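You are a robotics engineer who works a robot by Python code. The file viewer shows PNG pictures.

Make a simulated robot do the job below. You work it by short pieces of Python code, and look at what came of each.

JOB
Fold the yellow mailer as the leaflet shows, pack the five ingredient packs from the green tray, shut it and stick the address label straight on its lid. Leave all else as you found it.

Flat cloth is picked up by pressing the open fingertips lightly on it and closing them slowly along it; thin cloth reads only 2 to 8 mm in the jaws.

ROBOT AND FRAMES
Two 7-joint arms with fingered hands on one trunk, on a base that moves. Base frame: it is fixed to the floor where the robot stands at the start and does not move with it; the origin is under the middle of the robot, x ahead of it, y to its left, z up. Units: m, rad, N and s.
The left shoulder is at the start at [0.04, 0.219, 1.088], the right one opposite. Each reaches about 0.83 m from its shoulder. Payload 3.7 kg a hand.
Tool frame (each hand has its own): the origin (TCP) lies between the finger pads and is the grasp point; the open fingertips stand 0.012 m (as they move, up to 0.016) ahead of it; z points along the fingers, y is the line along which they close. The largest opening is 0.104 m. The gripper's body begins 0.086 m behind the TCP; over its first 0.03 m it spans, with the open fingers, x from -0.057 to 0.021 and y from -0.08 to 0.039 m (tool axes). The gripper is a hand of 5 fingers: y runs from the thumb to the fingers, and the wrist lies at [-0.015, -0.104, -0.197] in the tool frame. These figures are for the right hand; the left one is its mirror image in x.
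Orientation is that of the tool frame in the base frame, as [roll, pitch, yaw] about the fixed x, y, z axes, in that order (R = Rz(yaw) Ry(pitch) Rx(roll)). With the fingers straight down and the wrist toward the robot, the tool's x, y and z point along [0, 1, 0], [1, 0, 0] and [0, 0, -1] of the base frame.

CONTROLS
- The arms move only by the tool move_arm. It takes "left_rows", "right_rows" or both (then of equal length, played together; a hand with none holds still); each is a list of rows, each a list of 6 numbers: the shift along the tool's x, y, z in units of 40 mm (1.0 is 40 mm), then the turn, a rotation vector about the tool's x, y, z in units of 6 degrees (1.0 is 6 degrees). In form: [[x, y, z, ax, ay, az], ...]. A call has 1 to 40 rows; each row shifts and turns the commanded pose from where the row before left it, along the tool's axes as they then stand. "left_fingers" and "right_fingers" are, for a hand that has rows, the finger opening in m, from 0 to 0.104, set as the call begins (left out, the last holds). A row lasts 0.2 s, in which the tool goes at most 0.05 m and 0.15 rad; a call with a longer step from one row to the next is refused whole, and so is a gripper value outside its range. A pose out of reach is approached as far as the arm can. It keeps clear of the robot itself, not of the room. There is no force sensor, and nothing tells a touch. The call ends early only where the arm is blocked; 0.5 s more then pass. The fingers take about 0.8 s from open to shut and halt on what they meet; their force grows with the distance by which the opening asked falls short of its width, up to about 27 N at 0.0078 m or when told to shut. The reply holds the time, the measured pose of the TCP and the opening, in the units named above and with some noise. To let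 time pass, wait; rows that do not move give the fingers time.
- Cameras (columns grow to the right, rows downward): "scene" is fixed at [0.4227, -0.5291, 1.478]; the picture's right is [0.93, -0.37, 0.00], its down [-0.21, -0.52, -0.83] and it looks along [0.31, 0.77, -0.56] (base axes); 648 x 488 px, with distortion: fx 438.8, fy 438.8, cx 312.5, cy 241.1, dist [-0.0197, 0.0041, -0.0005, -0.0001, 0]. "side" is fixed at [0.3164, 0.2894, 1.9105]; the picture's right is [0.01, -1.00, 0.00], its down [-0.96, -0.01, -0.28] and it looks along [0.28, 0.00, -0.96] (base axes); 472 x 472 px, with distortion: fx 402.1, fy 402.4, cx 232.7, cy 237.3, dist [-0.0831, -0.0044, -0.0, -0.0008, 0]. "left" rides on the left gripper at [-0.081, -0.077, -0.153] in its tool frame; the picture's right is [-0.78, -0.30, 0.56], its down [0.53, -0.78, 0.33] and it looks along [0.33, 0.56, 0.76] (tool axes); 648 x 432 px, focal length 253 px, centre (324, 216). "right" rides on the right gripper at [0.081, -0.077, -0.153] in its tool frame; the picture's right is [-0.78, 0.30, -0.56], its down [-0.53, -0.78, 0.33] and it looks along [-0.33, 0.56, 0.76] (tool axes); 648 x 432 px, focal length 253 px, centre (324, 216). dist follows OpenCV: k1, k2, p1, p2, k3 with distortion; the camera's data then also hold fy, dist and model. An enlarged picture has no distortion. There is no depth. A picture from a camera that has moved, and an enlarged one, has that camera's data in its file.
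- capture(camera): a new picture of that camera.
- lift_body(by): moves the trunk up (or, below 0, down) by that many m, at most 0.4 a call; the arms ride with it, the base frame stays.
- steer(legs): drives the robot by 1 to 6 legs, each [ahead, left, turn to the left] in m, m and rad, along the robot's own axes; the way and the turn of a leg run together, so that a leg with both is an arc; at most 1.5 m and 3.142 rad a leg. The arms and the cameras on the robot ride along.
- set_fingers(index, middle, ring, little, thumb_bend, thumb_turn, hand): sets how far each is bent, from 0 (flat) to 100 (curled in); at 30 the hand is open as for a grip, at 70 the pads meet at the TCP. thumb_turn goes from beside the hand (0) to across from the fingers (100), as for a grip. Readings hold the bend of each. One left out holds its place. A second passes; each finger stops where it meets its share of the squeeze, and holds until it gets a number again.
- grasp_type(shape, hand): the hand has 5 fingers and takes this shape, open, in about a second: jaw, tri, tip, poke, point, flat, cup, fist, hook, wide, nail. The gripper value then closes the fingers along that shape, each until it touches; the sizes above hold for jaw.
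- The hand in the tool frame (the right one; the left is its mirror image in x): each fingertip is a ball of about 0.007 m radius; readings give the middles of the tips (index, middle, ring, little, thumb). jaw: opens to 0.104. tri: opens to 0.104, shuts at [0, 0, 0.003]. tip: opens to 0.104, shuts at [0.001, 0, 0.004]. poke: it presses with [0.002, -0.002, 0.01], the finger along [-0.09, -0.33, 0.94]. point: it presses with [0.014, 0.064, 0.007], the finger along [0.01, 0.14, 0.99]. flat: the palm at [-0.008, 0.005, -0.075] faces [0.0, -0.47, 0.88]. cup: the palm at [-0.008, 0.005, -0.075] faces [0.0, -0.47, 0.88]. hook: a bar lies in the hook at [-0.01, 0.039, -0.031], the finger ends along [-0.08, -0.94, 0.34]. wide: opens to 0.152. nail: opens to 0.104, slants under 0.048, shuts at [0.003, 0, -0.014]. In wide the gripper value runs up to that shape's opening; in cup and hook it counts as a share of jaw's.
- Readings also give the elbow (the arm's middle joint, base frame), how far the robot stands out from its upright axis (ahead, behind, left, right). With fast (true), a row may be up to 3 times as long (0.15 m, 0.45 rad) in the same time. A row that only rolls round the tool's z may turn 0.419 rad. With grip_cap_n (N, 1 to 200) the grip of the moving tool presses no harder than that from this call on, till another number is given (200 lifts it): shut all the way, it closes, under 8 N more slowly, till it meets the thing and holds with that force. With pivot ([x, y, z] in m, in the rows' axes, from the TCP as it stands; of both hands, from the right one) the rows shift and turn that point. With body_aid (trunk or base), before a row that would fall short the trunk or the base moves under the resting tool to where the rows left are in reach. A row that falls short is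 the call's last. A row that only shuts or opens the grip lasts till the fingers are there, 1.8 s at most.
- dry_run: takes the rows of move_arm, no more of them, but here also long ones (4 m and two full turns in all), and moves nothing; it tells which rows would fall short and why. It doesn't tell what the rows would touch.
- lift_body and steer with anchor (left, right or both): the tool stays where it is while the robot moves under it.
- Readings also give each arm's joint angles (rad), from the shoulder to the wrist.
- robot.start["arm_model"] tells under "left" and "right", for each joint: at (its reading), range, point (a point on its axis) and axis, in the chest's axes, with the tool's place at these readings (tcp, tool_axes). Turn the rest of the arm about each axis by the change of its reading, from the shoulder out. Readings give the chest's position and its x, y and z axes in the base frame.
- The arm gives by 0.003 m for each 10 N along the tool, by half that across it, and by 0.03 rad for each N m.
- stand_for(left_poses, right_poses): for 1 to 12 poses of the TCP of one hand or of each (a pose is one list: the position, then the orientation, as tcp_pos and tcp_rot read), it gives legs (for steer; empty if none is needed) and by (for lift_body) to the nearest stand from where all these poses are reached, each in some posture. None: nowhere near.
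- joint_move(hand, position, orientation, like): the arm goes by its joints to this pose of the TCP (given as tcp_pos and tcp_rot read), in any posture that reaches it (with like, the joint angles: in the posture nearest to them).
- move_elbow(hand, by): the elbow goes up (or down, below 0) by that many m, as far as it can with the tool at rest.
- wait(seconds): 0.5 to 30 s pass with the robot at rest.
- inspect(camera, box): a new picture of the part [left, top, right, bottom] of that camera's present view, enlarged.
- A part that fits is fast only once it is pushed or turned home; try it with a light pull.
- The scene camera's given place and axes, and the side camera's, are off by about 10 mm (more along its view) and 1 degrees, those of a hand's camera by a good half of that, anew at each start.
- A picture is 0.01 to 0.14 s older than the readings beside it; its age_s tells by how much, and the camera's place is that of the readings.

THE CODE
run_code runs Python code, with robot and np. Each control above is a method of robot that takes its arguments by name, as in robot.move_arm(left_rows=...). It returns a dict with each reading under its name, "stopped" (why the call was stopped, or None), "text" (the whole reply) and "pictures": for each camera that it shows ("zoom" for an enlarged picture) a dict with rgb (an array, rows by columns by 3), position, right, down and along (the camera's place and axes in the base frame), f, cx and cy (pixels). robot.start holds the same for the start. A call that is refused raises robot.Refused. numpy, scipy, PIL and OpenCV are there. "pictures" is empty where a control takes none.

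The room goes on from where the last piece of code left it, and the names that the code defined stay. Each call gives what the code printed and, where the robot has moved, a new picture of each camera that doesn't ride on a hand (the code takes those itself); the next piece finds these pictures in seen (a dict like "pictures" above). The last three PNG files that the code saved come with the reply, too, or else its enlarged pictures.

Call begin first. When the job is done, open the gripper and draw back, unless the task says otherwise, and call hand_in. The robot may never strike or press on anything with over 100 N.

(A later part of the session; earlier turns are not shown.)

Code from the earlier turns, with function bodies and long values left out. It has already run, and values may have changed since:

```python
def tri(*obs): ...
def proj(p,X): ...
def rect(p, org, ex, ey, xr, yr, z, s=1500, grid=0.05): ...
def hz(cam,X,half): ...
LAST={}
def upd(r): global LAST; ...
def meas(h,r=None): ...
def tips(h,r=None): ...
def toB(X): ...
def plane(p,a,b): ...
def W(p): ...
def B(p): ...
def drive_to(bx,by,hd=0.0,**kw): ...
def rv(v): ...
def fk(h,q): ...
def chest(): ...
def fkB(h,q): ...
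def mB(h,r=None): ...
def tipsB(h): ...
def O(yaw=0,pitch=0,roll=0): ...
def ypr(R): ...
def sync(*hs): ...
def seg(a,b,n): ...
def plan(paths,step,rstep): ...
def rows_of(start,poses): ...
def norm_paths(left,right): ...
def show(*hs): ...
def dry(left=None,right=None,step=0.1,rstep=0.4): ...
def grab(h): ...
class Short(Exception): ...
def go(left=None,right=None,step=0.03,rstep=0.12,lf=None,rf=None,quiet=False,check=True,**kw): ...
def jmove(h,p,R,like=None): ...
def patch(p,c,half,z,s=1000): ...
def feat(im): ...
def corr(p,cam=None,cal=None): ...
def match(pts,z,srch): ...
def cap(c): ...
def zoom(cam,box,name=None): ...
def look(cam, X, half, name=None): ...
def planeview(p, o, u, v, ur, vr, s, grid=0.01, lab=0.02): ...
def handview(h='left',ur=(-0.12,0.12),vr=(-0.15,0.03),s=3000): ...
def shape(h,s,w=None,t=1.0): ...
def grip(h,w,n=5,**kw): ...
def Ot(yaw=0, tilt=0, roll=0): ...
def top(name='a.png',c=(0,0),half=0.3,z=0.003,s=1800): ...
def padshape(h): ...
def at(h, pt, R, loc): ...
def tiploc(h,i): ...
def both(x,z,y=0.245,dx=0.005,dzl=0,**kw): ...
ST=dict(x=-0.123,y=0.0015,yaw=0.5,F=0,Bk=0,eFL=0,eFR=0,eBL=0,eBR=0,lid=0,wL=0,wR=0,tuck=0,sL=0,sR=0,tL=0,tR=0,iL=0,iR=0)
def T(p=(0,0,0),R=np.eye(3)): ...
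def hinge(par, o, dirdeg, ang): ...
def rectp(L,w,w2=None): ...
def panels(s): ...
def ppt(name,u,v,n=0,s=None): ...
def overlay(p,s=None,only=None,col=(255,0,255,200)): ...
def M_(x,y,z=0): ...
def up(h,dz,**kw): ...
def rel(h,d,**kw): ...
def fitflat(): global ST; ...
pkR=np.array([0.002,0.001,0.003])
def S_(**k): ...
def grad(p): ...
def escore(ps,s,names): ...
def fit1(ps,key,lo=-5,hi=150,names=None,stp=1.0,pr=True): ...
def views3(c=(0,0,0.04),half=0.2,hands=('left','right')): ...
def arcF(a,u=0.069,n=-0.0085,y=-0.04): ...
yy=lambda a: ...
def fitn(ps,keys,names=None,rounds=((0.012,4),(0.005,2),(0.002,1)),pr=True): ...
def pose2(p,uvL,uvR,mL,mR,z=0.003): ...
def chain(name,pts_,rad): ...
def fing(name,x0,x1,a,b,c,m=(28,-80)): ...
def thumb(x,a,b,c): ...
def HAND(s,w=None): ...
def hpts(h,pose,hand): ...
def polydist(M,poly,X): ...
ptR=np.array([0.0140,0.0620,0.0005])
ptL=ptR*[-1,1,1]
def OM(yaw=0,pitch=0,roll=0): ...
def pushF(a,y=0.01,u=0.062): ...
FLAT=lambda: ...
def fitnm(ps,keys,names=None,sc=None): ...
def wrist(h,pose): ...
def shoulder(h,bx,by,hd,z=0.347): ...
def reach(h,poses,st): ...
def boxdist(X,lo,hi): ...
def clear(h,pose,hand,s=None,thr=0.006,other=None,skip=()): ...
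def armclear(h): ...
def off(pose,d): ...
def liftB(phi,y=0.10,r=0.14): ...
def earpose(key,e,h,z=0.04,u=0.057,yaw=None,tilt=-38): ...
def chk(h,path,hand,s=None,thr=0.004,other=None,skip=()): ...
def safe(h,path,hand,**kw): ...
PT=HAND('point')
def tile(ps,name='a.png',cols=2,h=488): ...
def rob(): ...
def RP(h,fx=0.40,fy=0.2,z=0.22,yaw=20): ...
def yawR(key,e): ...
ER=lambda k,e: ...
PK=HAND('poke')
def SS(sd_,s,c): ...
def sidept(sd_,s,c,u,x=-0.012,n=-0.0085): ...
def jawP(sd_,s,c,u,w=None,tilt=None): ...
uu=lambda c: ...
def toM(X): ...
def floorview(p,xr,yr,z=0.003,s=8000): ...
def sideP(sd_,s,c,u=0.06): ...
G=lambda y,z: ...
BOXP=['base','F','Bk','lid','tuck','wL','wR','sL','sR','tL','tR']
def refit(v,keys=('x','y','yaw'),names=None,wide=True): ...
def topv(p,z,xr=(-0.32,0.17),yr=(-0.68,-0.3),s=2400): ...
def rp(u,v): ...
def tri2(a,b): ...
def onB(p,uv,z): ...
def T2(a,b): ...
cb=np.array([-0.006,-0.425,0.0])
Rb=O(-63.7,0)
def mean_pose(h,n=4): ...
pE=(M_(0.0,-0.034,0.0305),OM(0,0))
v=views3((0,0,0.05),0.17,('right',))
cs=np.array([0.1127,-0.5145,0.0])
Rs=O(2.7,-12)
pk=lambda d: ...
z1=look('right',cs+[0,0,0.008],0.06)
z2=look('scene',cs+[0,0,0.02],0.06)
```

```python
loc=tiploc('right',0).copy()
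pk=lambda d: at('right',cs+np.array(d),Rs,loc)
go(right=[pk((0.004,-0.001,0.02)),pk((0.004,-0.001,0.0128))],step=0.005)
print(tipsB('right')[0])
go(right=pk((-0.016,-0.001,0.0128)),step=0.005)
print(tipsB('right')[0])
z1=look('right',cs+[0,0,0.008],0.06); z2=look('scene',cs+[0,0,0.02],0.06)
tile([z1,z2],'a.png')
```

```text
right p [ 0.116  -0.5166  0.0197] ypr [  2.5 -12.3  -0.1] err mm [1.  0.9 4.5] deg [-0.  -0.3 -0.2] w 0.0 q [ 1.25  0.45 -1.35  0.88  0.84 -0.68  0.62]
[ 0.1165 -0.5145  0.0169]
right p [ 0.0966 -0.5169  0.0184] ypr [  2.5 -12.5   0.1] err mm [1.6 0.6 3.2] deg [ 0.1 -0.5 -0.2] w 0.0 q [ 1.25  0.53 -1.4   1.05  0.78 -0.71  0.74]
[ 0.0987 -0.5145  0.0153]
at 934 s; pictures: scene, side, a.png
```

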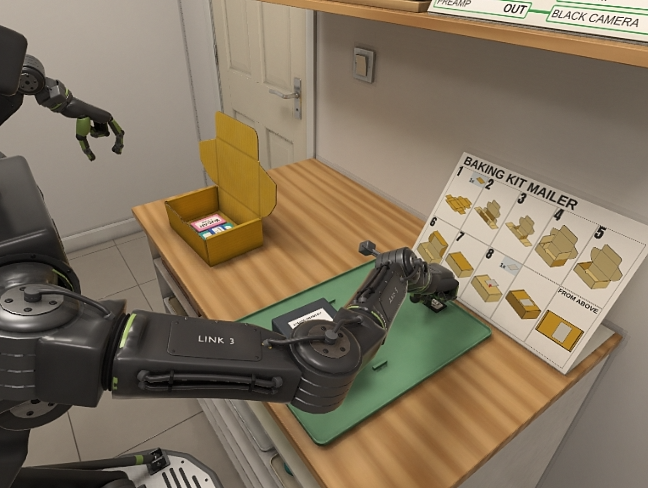

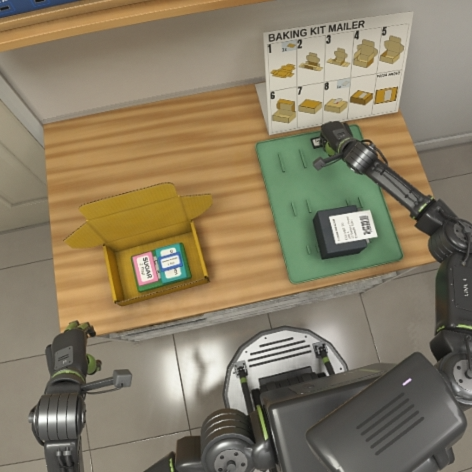

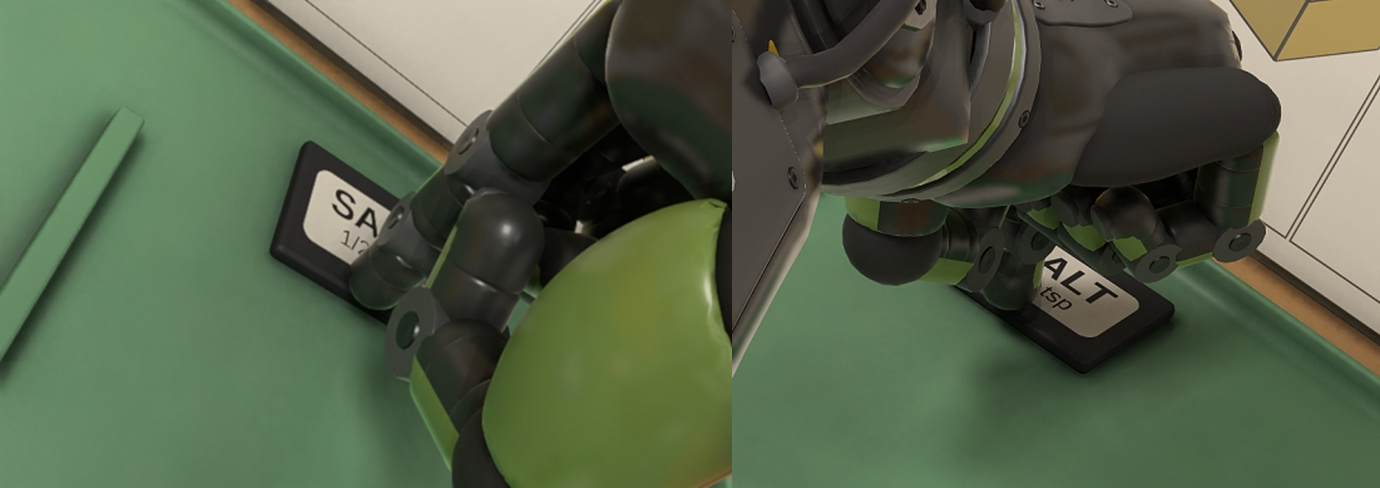

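```python
go(right=[pk((-0.016,-0.001,0.03)),pk((-0.02,-0.02,0.04))],step=0.01)
z1=look('right',cs+[0,0,0.008],0.06)
tile([z1,topv(z1,0.008,xr=(0.06,0.17),yr=(-0.57,-0.46),s=4400),topv(z1,0.012,xr=(0.06,0.17),yr=(-0.57,-0.46),s=4400),topv(z1,0.003,xr=(0.06,0.17),yr=(-0.57,-0.46),s=4400)],'a.png')
```

```text
right p [ 0.0917 -0.5344  0.0424] ypr [  2.5 -12.   -0.1] err mm [0.7 2.1 0. ] deg [-0.1  0.  -0.2] w 0.0 q [ 1.28  0.6  -1.38  1.11  0.84 -0.75  0.69]
at 935 s; pictures: scene, side, a.png
```

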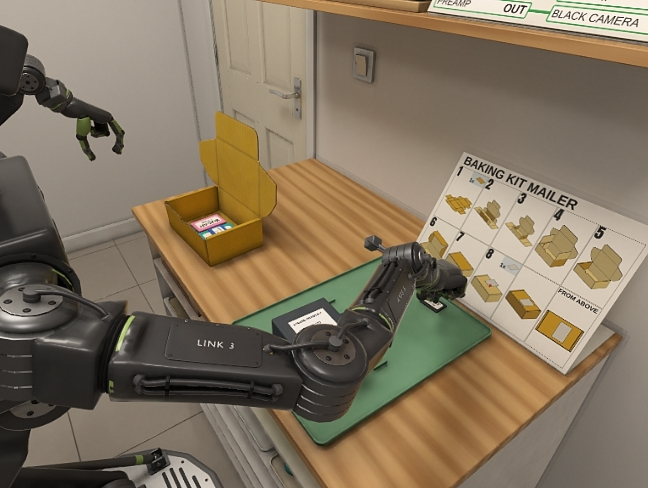

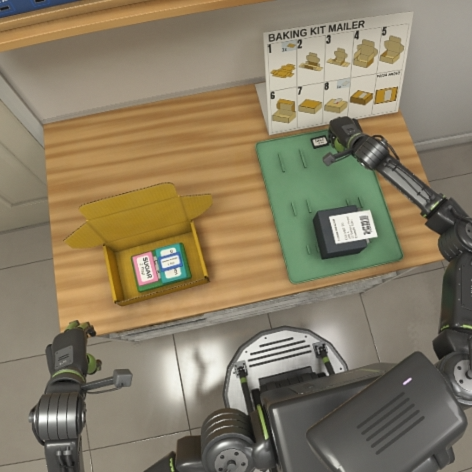

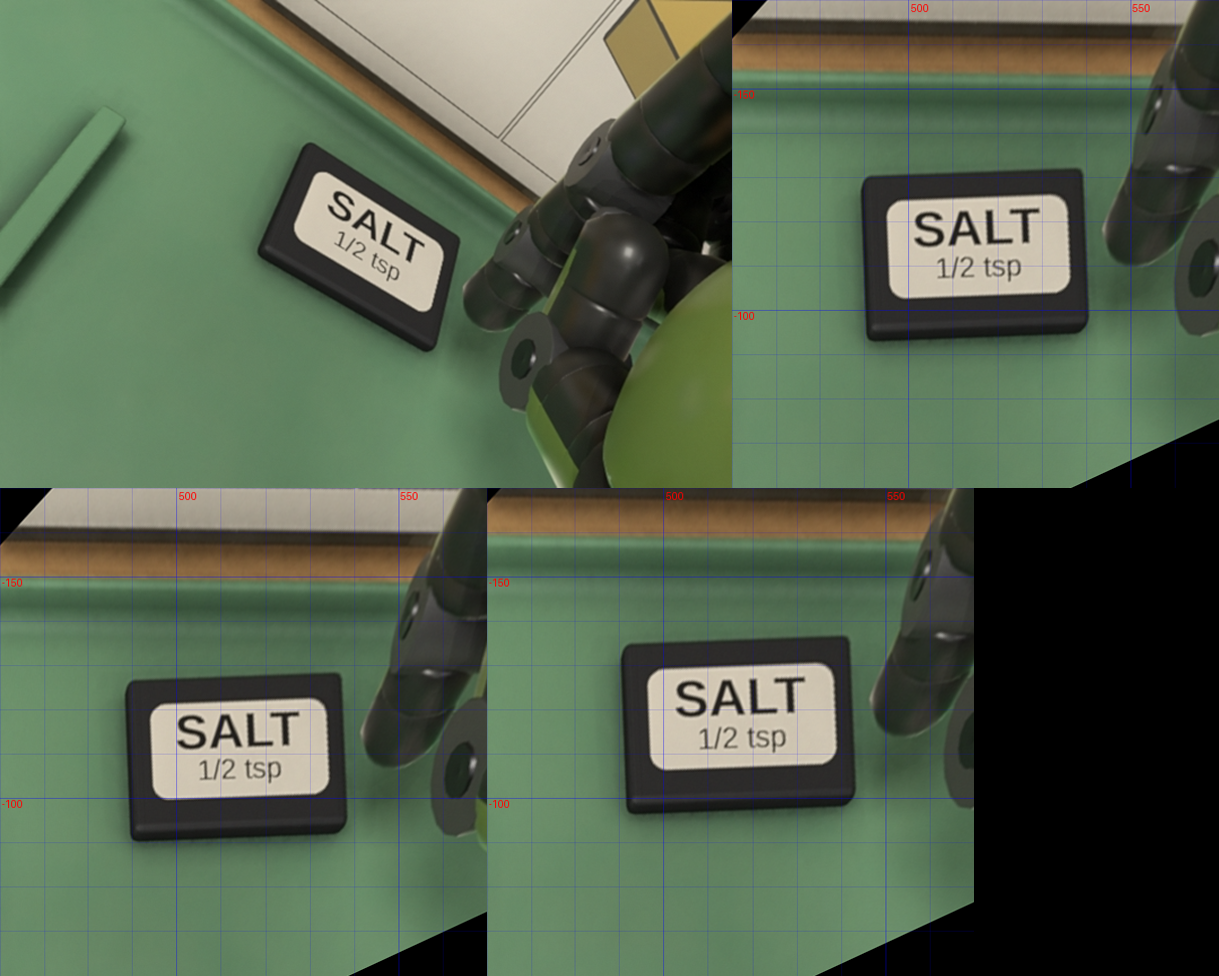

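```python
print(clear('right',pk((0.025,-0.001,0.011)),PK,thr=0.02))
go(right=[pk((0.023,-0.0015,0.035)),pk((0.023,-0.0015,0.016))],step=0.008)
print(tipsB('right')[0])
z0=look('right',cs+[0.01,0,0.008],0.06)
go(right=[pk((0.022,-0.0015,0.0105)),pk((0.005,-0.0015,0.0102))],step=0.004)
print(tipsB('right')[0])
z1=look('right',cs+[0,0,0.008],0.06); z2=look('scene',cs+[0,0,0.02],0.06)
tile([z0,z1,z2],'a.png')
```

```text
idxT/rimB:-5 idxT/tray:1 idxT/table:3 mid1/leaflet1:11 mid1/leaflet0:14 ring1/leaflet1:17 idx1/leaflet0:18 ring1/leaflet0:18
right p [ 0.1347 -0.5166  0.019 ] ypr [  2.6 -12.   -0.1] err mm [0.8 1.4 0.6] deg [-0.1  0.  -0.1] w 0.0 q [ 1.28  0.37 -1.35  0.71  0.95 -0.64  0.49]
[ 0.1353 -0.5134  0.0162]
right p [ 0.1186 -0.5174  0.0148] ypr [  2.6 -12.1  -0.1] err mm [2.6 0.6 2.2] deg [-0.1 -0.1 -0.2] w 0.0 q [ 1.27  0.45 -1.41  0.87  0.87 -0.65  0.63]
[ 0.1211 -0.5154  0.0115]
at 940 s; pictures: scene, side, a.png
```

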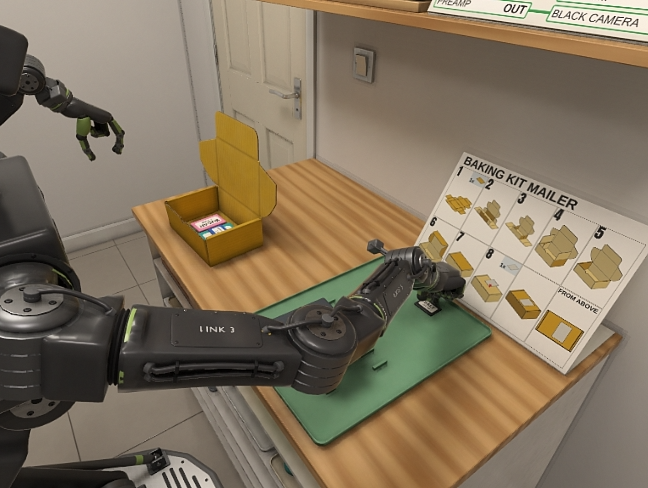

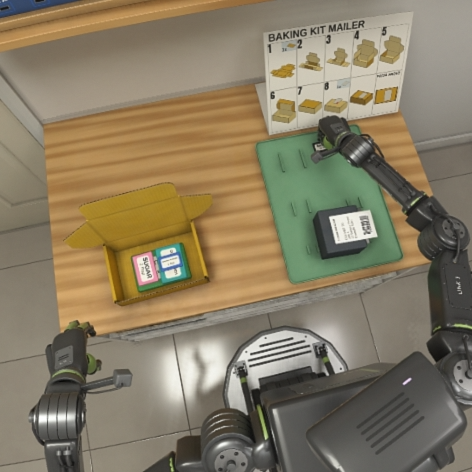

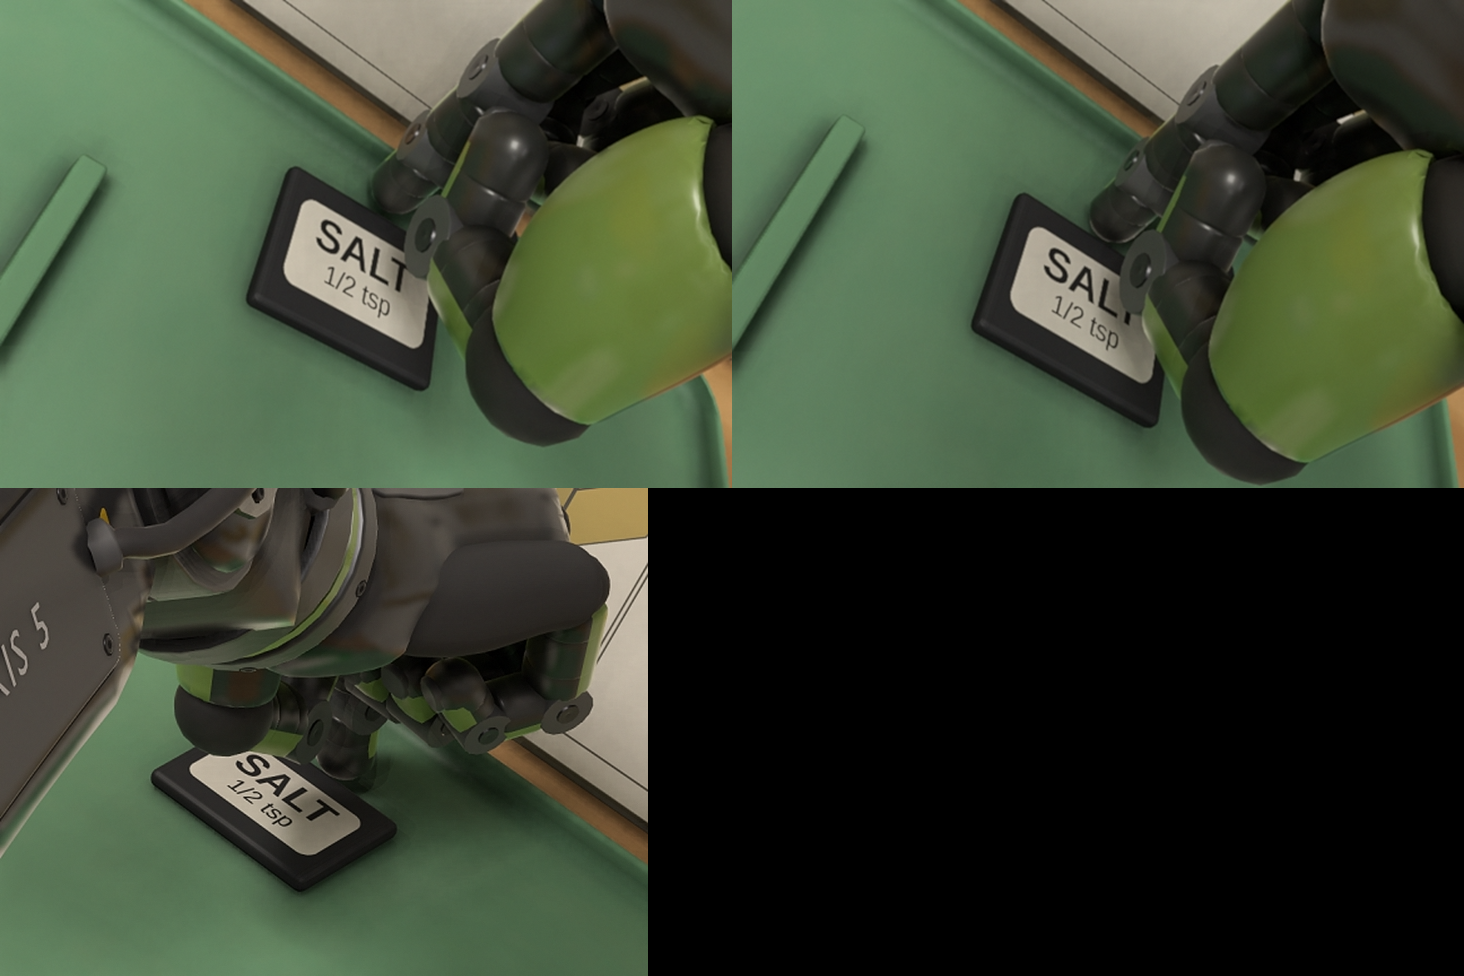

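```python
go(right=pk((-0.042,-0.0015,0.0108)),step=0.005)
go(right=[pk((-0.039,-0.0015,0.016)),pk((-0.05,-0.005,0.07))],step=0.012)
shape('right','nail',None,t=0.5)
grip('right',0.046); grip('right',0.046)
c2=cs+[-0.063,0,0]
go(right=(c2+[0,0,0.04],O(2.7,0)))
armclear('right'); print(tipsB('right').round(4)[[0,4]])
z1=look('right',c2+[0,0,0.008],0.05); z2=look('scene',c2+[0,0,0.02],0.06)
tile([z1,z2,topv(z1,0.008,xr=(0.0,0.11),yr=(-0.57,-0.46),s=4400)],'a.png')
```

```text
right p [ 0.0691 -0.5165  0.0145] ypr [  2.7 -12.   -0.1] err mm [0.1 1.5 1.3] deg [-0.1 -0.  -0. ] w 0.0 q [ 1.22  0.62 -1.39  1.22  0.7  -0.77  0.84]
right p [ 0.0617 -0.521   0.0731] ypr [  2.7 -11.8  -0.2] err mm [0.7 0.5 0.7] deg [-0.2  0.2 -0. ] w 0.0 q [ 1.31  0.68 -1.38  1.33  0.79 -0.88  0.81]
right p [ 0.0508 -0.5127  0.0396] ypr [ 2.6  0.  -0.2] err mm [ 1.1  1.8 -0.4] deg [-0.2  0.  -0.1] w 0.045 q [ 1.32  0.58 -1.39  1.16  0.99 -0.99  0.64]
right elbow [-0.309 -0.675  0.253] wrist [-0.052 -0.534  0.237] {}
[[ 0.0804 -0.5099  0.054 ]
 [ 0.0199 -0.513   0.0536]]
at 950 s; pictures: scene, side, a.png
```

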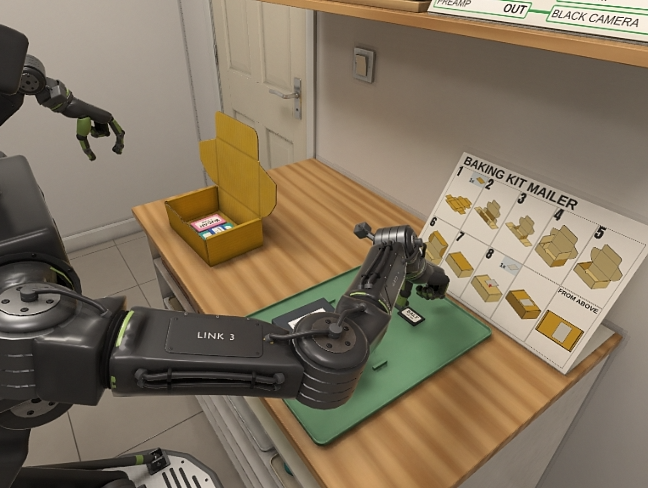

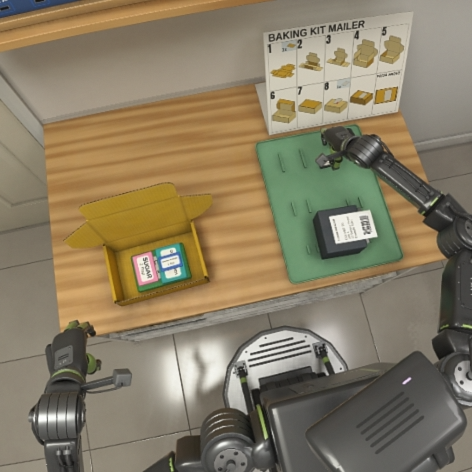

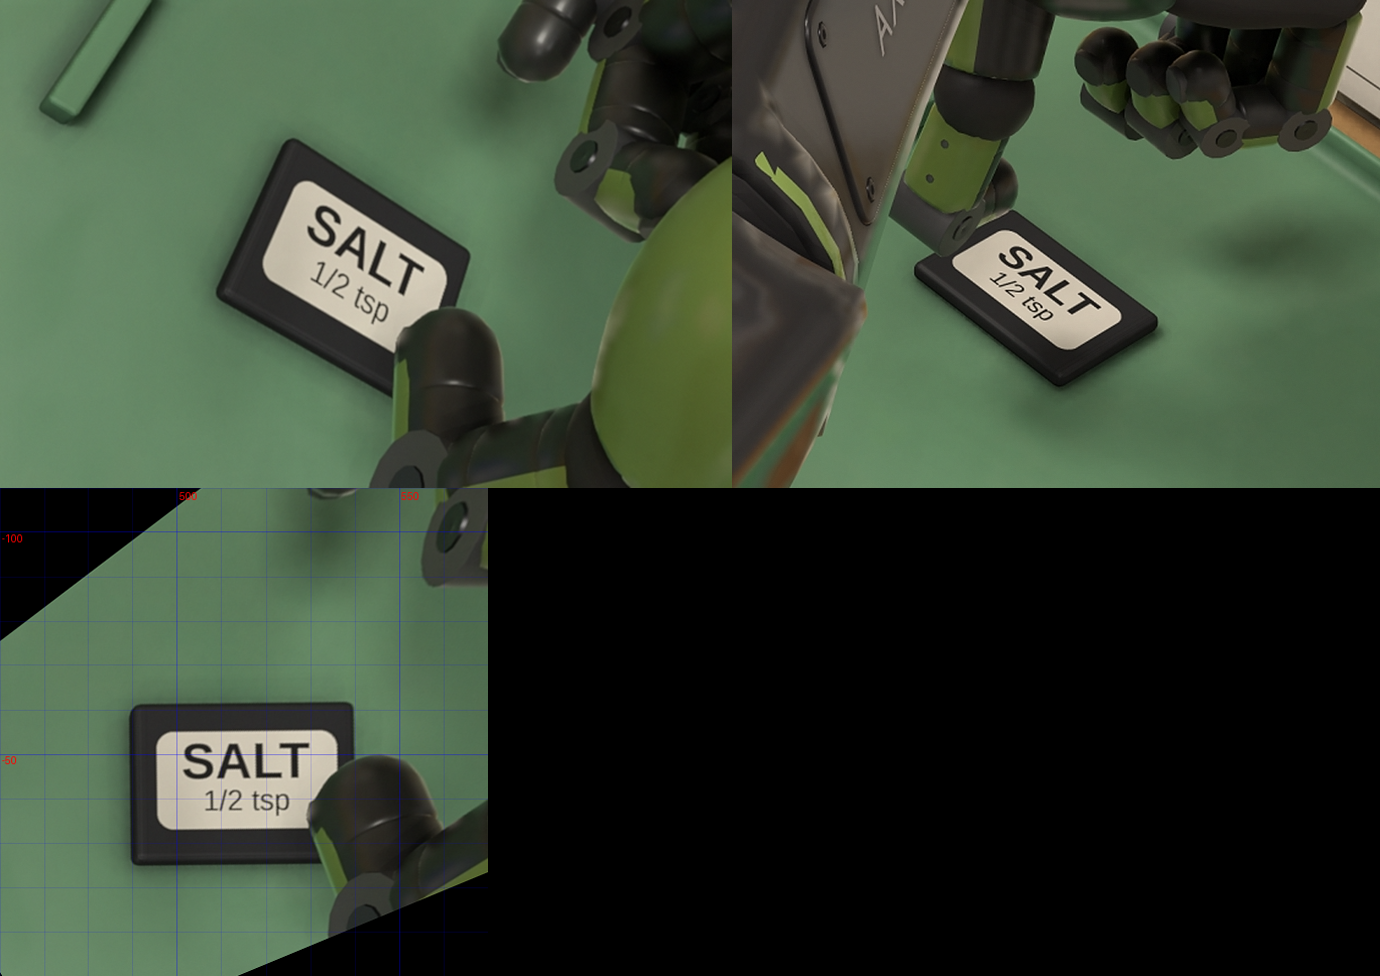

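```python
c2=np.array([0.0438,-0.5168,0]); Rs2=O(1,0)
go(right=[(c2+[0,0,0.02],Rs2),(c2+[0,0,0.006],Rs2)],step=0.008)
go(right=(c2+[0,0,-0.0042],Rs2),step=0.004)
print(tipsB('right').round(4)[[0,4]])
z0=look('right',c2+[0,0,0.008],0.05)
grip('right',0.0,n=7,grip_cap_n=5)
show('right'); print(tipsB('right').round(4)[[0,4]])
z1=look('right',c2+[0,0,0.008],0.05)
go(right=(c2+[0,0,0.028],Rs2),step=0.008)
for i in range(2):
    upd(robot.wait(seconds=0.6)); print(LAST['right_grip_width'])
z2=look('right',c2+[0,0,0.04],0.05); z3=look('scene',c2+[0,0,0.03],0.06)
tile([z0,z1,z2,z3],'a.png')
```

```text
right p [ 0.0445 -0.5152  0.0066] ypr [ 1.1  0.  -0.2] err mm [0.7 1.6 0.6] deg [-0.2  0.   0.1] w 0.045 q [ 1.26  0.58 -1.4   1.16  0.93 -0.94  0.71]
right p [ 0.0443 -0.5151 -0.0017] ypr [ 1.1 -0.1 -0.2] err mm [0.5 1.7 2.5] deg [-0.2 -0.1  0.1] w 0.045 q [ 1.27  0.57 -1.44  1.15  0.94 -0.92  0.72]
[[ 0.0739 -0.5131  0.0127]
 [ 0.0141 -0.5146  0.013 ]]
right p [ 0.0444 -0.5147 -0.0022] ypr [ 1.1 -0.1 -0.2] err mm [0.6 2.1 2. ] deg [-0.2 -0.1  0.1] w 0.0318 q [ 1.27  0.58 -1.44  1.15  0.94 -0.91  0.72]
[[ 0.0677 -0.5118  0.0121]
 [ 0.0206 -0.5132  0.013 ]]
right p [ 0.0444 -0.5159  0.0271] ypr [ 1.1  0.  -0.2] err mm [ 0.6  0.9 -0.9] deg [-0.2  0.   0.1] w 0.0313 q [ 1.31  0.59 -1.41  1.19  0.96 -0.98  0.71]
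0.0313
0.0313
at 957 s; pictures: scene, side, a.png
```

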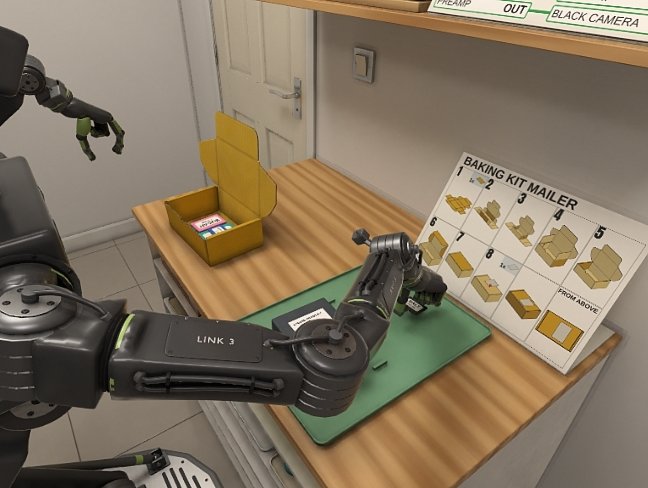

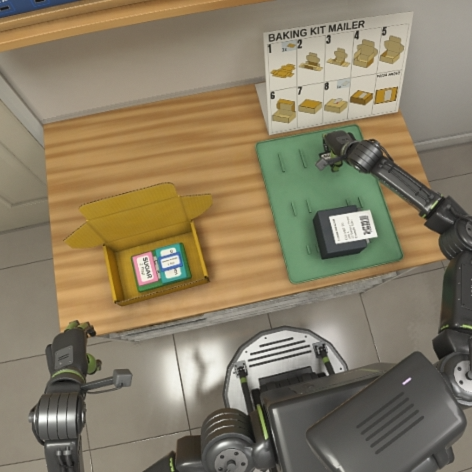

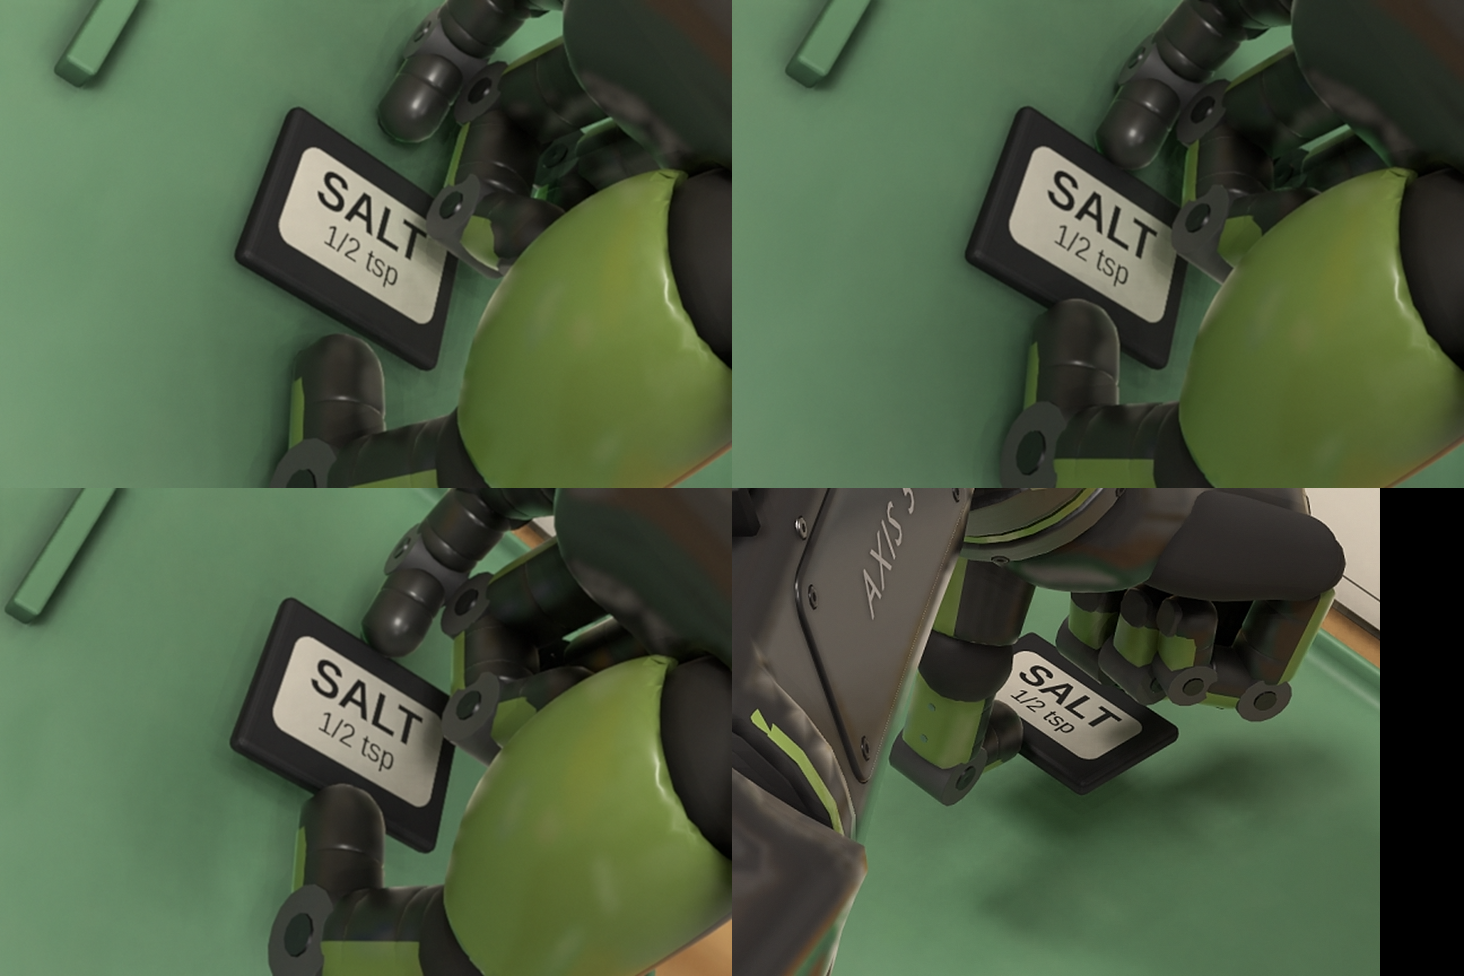

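```python
safe('right',[(c2+[-0.02,0.03,0.05],Rs2),(np.array([-0.05,-0.38,0.08]),O(1,0)),(np.array([-0.19,-0.35,0.125]),O(3,0))],HAND('nail'),step=0.02)
drive_to(-0.645,-0.04,0.0); sync(); show('right')
pF=(M_(0.001,0.036,0.0265),OM(0,0))
safe('right',[off(pF,(-0.008,0,0.08)),off(pF,(0,0,0.02))],HAND('nail'),step=0.018,rstep=0.07)
v=views3((0,0,0.05),0.17,('right',))
tile([overlay(p,only=BOXP) for p in v],'a.png')
```

```text
right p [-0.1911 -0.3503  0.1251] ypr [3.2 0.1 0. ] err mm [-1.1 -0.3  0.1] deg [-0.   0.1  0.2] w 0.0312 q [ 1.41  0.54 -1.4   2.17  0.86 -1.69  1.47]
robot at [-0.6465 -0.0332] -0.05393383806349344
right p [-0.2167 -0.0863  0.1239] ypr [ 3.1  0.2 -0.1] err mm [0. 0. 0.] deg [0. 0. 0.] w 0.0312 q [ 1.41  0.53 -1.4   2.17  0.86 -1.69  1.47]
right p [-0.1612  0.0585  0.0475] ypr [3.1 0.2 0. ] err mm [-0.5 -1.2  1. ] deg [-0.   0.2  0.1] w 0.0312 q [ 1.32  0.06 -1.53  1.59  0.69 -1.53  1.48]
at 967 s; pictures: scene, side, a.png
```

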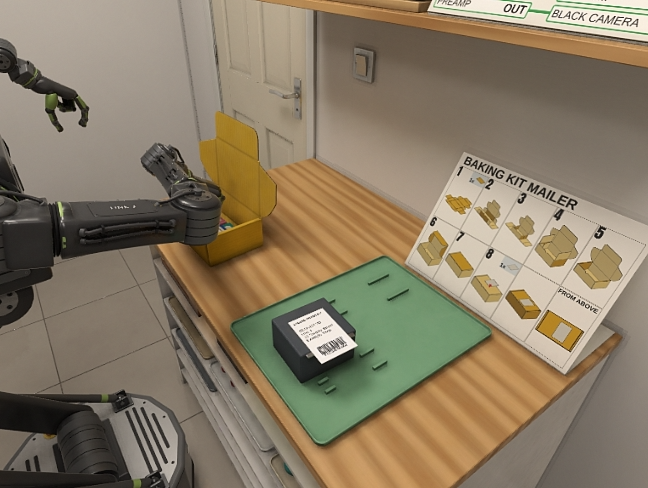

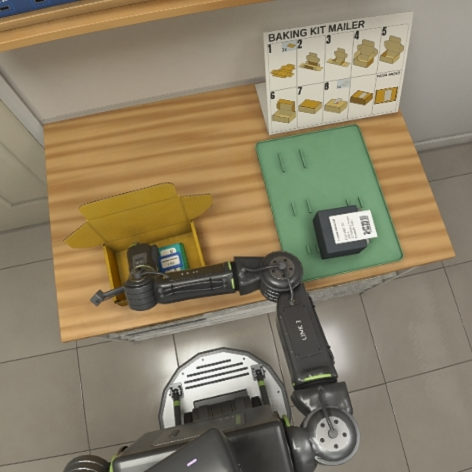

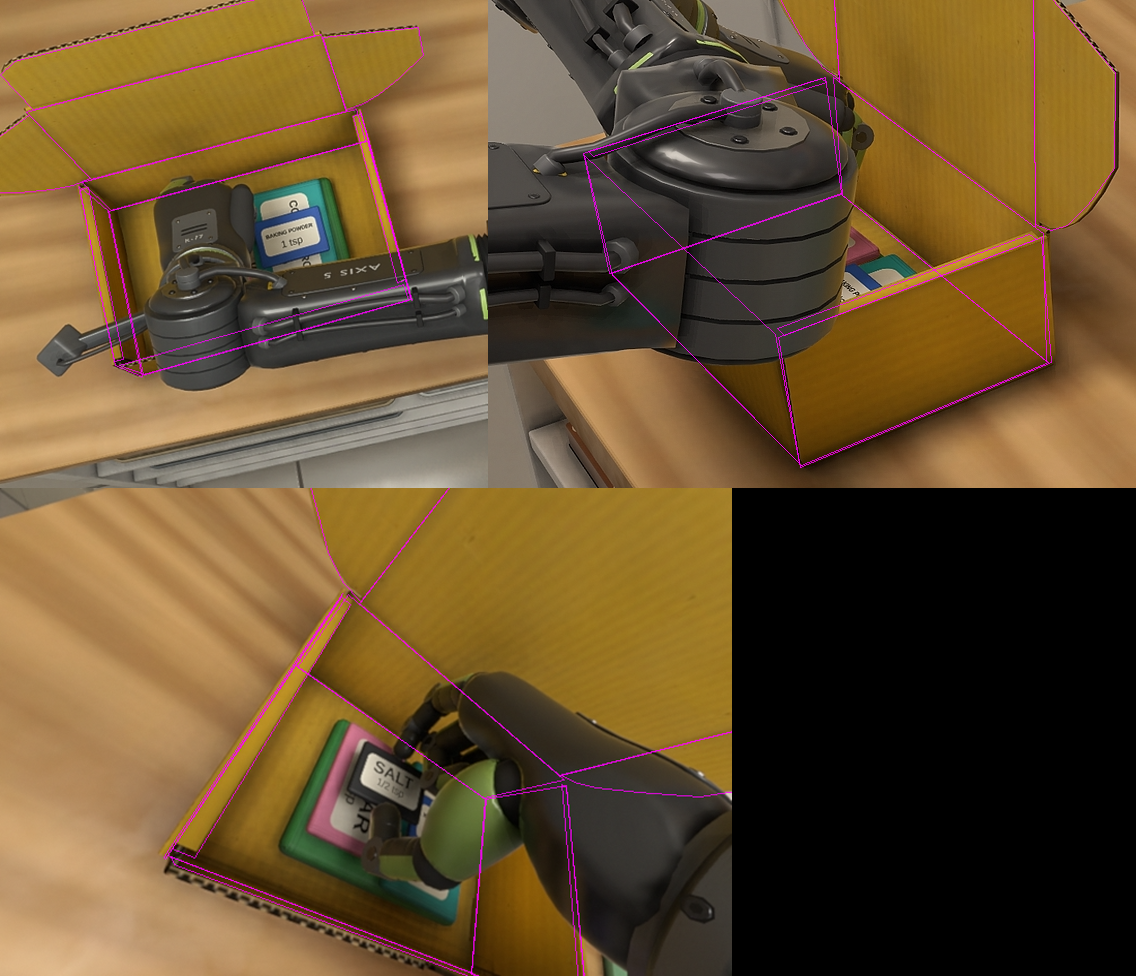

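```python
go(right=off(pF,(0,0.001,-0.001)),step=0.006)
grip('right',0.046,n=6)
go(right=off(pF,(0,0.001,0.025)),step=0.008)
go(right=[off(pF,(-0.005,0,0.10)),(np.array([-0.26,-0.27,0.19]),O(0,0))],step=0.03)
v=views3((0,0,0.05),0.15,('right',))
refit(v)
lf=look('scene',[0.23,-0.54,0.11],0.17)
tile([v[0],v[2],lf,look('side',[0.23,-0.54,0.11],0.24)],'a.png')
```

```text
right p [-0.1601  0.0588  0.0258] ypr [3.1 0.2 0. ] err mm [ 0.7 -1.9  0.3] deg [-0.   0.2  0.1] w 0.0312 q [ 1.29  0.06 -1.56  1.57  0.65 -1.5   1.48]
right p [-0.1604  0.0594  0.0525] ypr [3.1 0.2 0. ] err mm [ 0.3 -1.3  1. ] deg [-0.   0.2  0.1] w 0.0458 q [ 1.34  0.06 -1.53  1.59  0.7  -1.53  1.47]
right p [-0.2607 -0.2702  0.1922] ypr [-0.1  0.  -0. ] err mm [-0.7 -0.2  2.2] deg [ 0.   0.  -0.1] w 0.0461 q [ 1.44  1.21 -1.11  2.43  1.19 -1.58  1.15]
{'x': -0.1595, 'y': 0.0241, 'yaw': 2.9} 6606
at 975 s; pictures: scene, side, a.png
```

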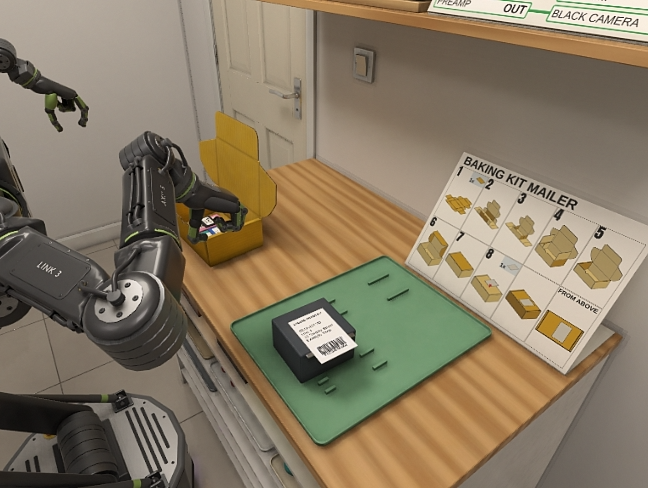

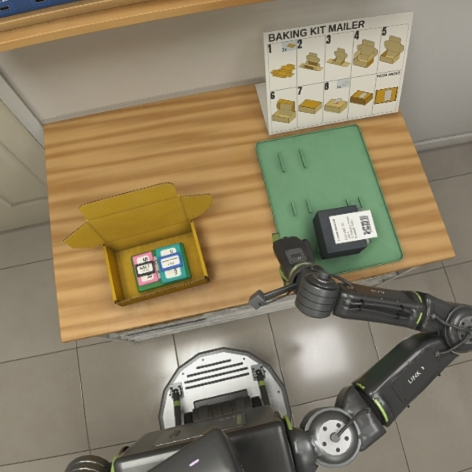

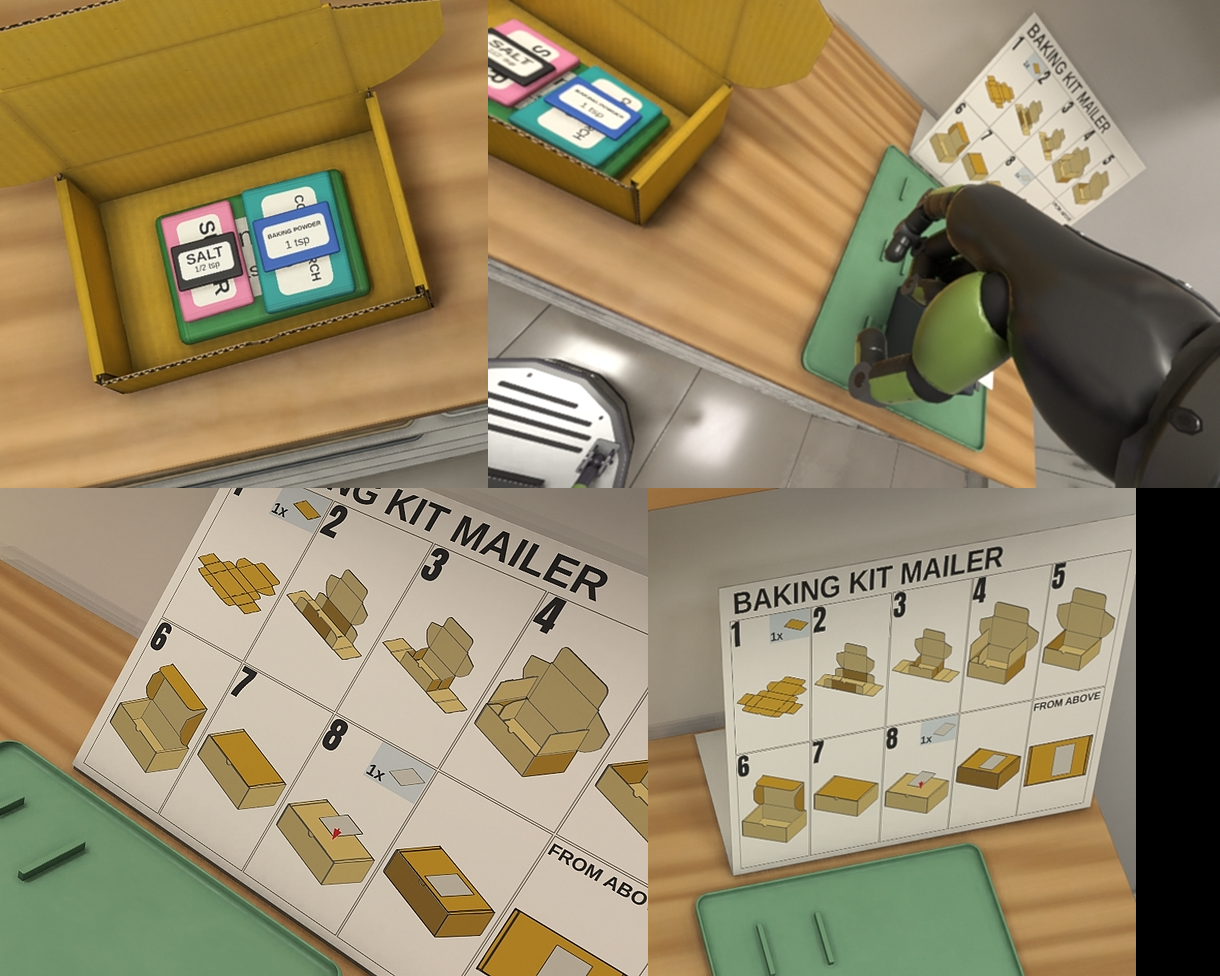

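```python
drive_to(-0.635,0.0,np.radians(2.9)); sync()
shape('left','point',None,t=0); shape('right','point',None,t=0.5)
show(); print(ptL,ptR,tiploc('left',0),tiploc('right',0))
def wpose(h,w,r=0.054,u=0.092,yaw=68,pitch=-35,s=None,gap=0.0):
    g=1 if h=='left' else -1; k='wL' if g==1 else 'wR'
    s=dict(s or ST); s[k]=w
    return at(h,ppt(k,r,-g*u,-0.0085-gap,s),OM(-g*yaw,pitch),ptL if g==1 else ptR),s
for h in ('left','right'):
    for w in (0,15,30,60,90,112):
        p,s=wpose(h,w); print(h,w,toM(p[0]+p[1]@(ptL if h=='left' else ptR)).round(3),wrist(h,p).round(3),clear(h,p,PT,s,thr=0.008))
```

```text
robot at [-0.6351 -0.0041] 2.810855137590622
left p [-0.3967  0.4646  0.2476] ypr [12.6 -0.1 -0.2] err mm [ 0.3 -1.3 -0.6] deg [ 0.1  0.  -0.1] w 0.096 q [ 1.99  2.03 -1.3   2.29  1.59 -1.59  0.41]
right p [-0.239  -0.2193  0.1901] ypr [ 2.8 -0.  -0.1] err mm [-0.6 -1.6 -0.5] deg [0.1 0.  0. ] w 0.0001 q [ 1.43  1.21 -1.11  2.42  1.19 -1.58  1.15]
[-0.014   0.062   0.0005] [0.014  0.062  0.0005] [-0.0133  0.0636  0.0006] [ 0.0147  0.0624 -0.0006]
left 0 [0.096 0.164 0.174] [-0.151  0.431  0.24 ] idx1/wL:-7
left 15 [0.081 0.164 0.175] [-0.165  0.431  0.241] idx1/wL:-3
left 30 [0.067 0.161 0.176] [-0.179  0.427  0.242] idxT/wL:0
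left 60 [0.045 0.144 0.177] [-0.201  0.409  0.244] idxT/wL:0
left 90 [0.033 0.119 0.178] [-0.211  0.382  0.245] idxT/wL:0
left 112 [0.034 0.098 0.178] [-0.209  0.362  0.245] idxT/wL:0
right 0 [ 0.096 -0.164  0.174] [-0.11 -0.38  0.24] idx1/wR:-7
right 15 [ 0.081 -0.164  0.175] [-0.124 -0.381  0.241] idx1/wR:-3
right 30 [ 0.067 -0.161  0.176] [-0.138 -0.378  0.242] idxT/wR:0
right 60 [ 0.045 -0.144  0.177] [-0.162 -0.363  0.244] idxT/wR:0
right 90 [ 0.033 -0.119  0.178] [-0.174 -0.338  0.245] idxT/wR:0
right 112 [ 0.034 -0.098  0.178] [-0.175 -0.317  0.245] idxT/wR:0
at 980 s; pictures: scene, side
```

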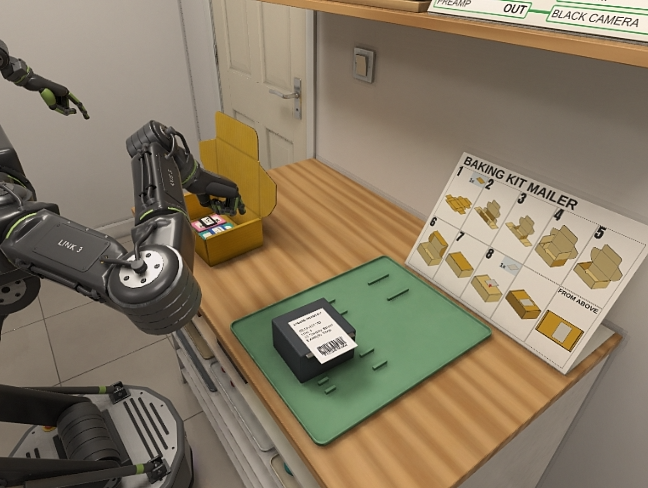

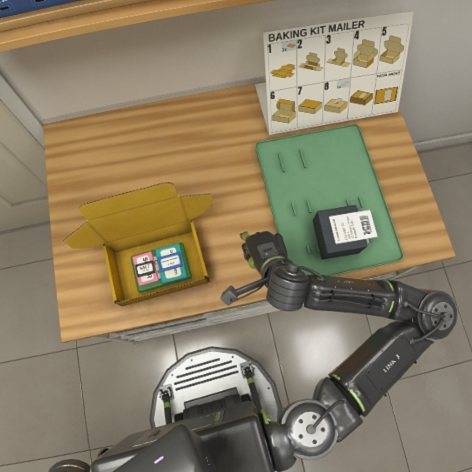

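```python
S0=dict(ST)
P={}
for h,g in(('left',1),('right',-1)):
    p,_=wpose(h,-16,r=0.056,s=S0)
    P[h]=[off(p,(-0.13,g*0.10,0.04)),off(p,(-0.01,g*0.07,0.01)),off(p,(0,g*0.04,0)),p]
    print(chk(h,P[h],PT,thr=0.003))
dry(left=P['left'],right=P['right'])
go(left=P['left'][:3],right=P['right'][:3])
armclear('left');armclear('right')
v=views3((0.05,0,0.15),0.22)
tile([overlay(p,only=BOXP) for p in v],'a.png')
```

```text
True
True
every row is in reach
left fingertips at the last pose, as now bent (base frame): [[0.603, 0.689, 0.993], [0.565, 0.774, 1.0], [0.573, 0.788, 1.003], [0.581, 0.798, 1.006], [0.574, 0.719, 0.997]]
right fingertips at the last pose, as now bent (base frame): [[0.695, 0.382, 0.993], [0.711, 0.29, 0.999], [0.725, 0.283, 1.002], [0.737, 0.279, 1.006], [0.687, 0.341, 0.996]]
left p [-0.0675  0.2807  0.1371] ypr [-65.  -35.   -0.3] err mm [ 0.7 -2.5 -0.2] deg [-0.2  0.2 -0.1] w 0.096 q [ 1.19  0.96 -1.19  1.14  2.58 -1.06 -1.42]
right p [-0.0404 -0.2243  0.1365] ypr [ 70.9 -34.9   0. ] err mm [ 1.9  0.  -0.8] deg [-0.1  0.   0. ] w 0.0001 q [ 1.13  0.94 -1.07  1.15  2.49 -1.08 -1.38]
left elbow [-0.429  0.475  0.255] wrist [-0.136  0.468  0.241] {}
right elbow [-0.382 -0.456  0.241] wrist [-0.091 -0.419  0.238] {'label': 0.098}
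at 985 s; pictures: scene, side, a.png
```

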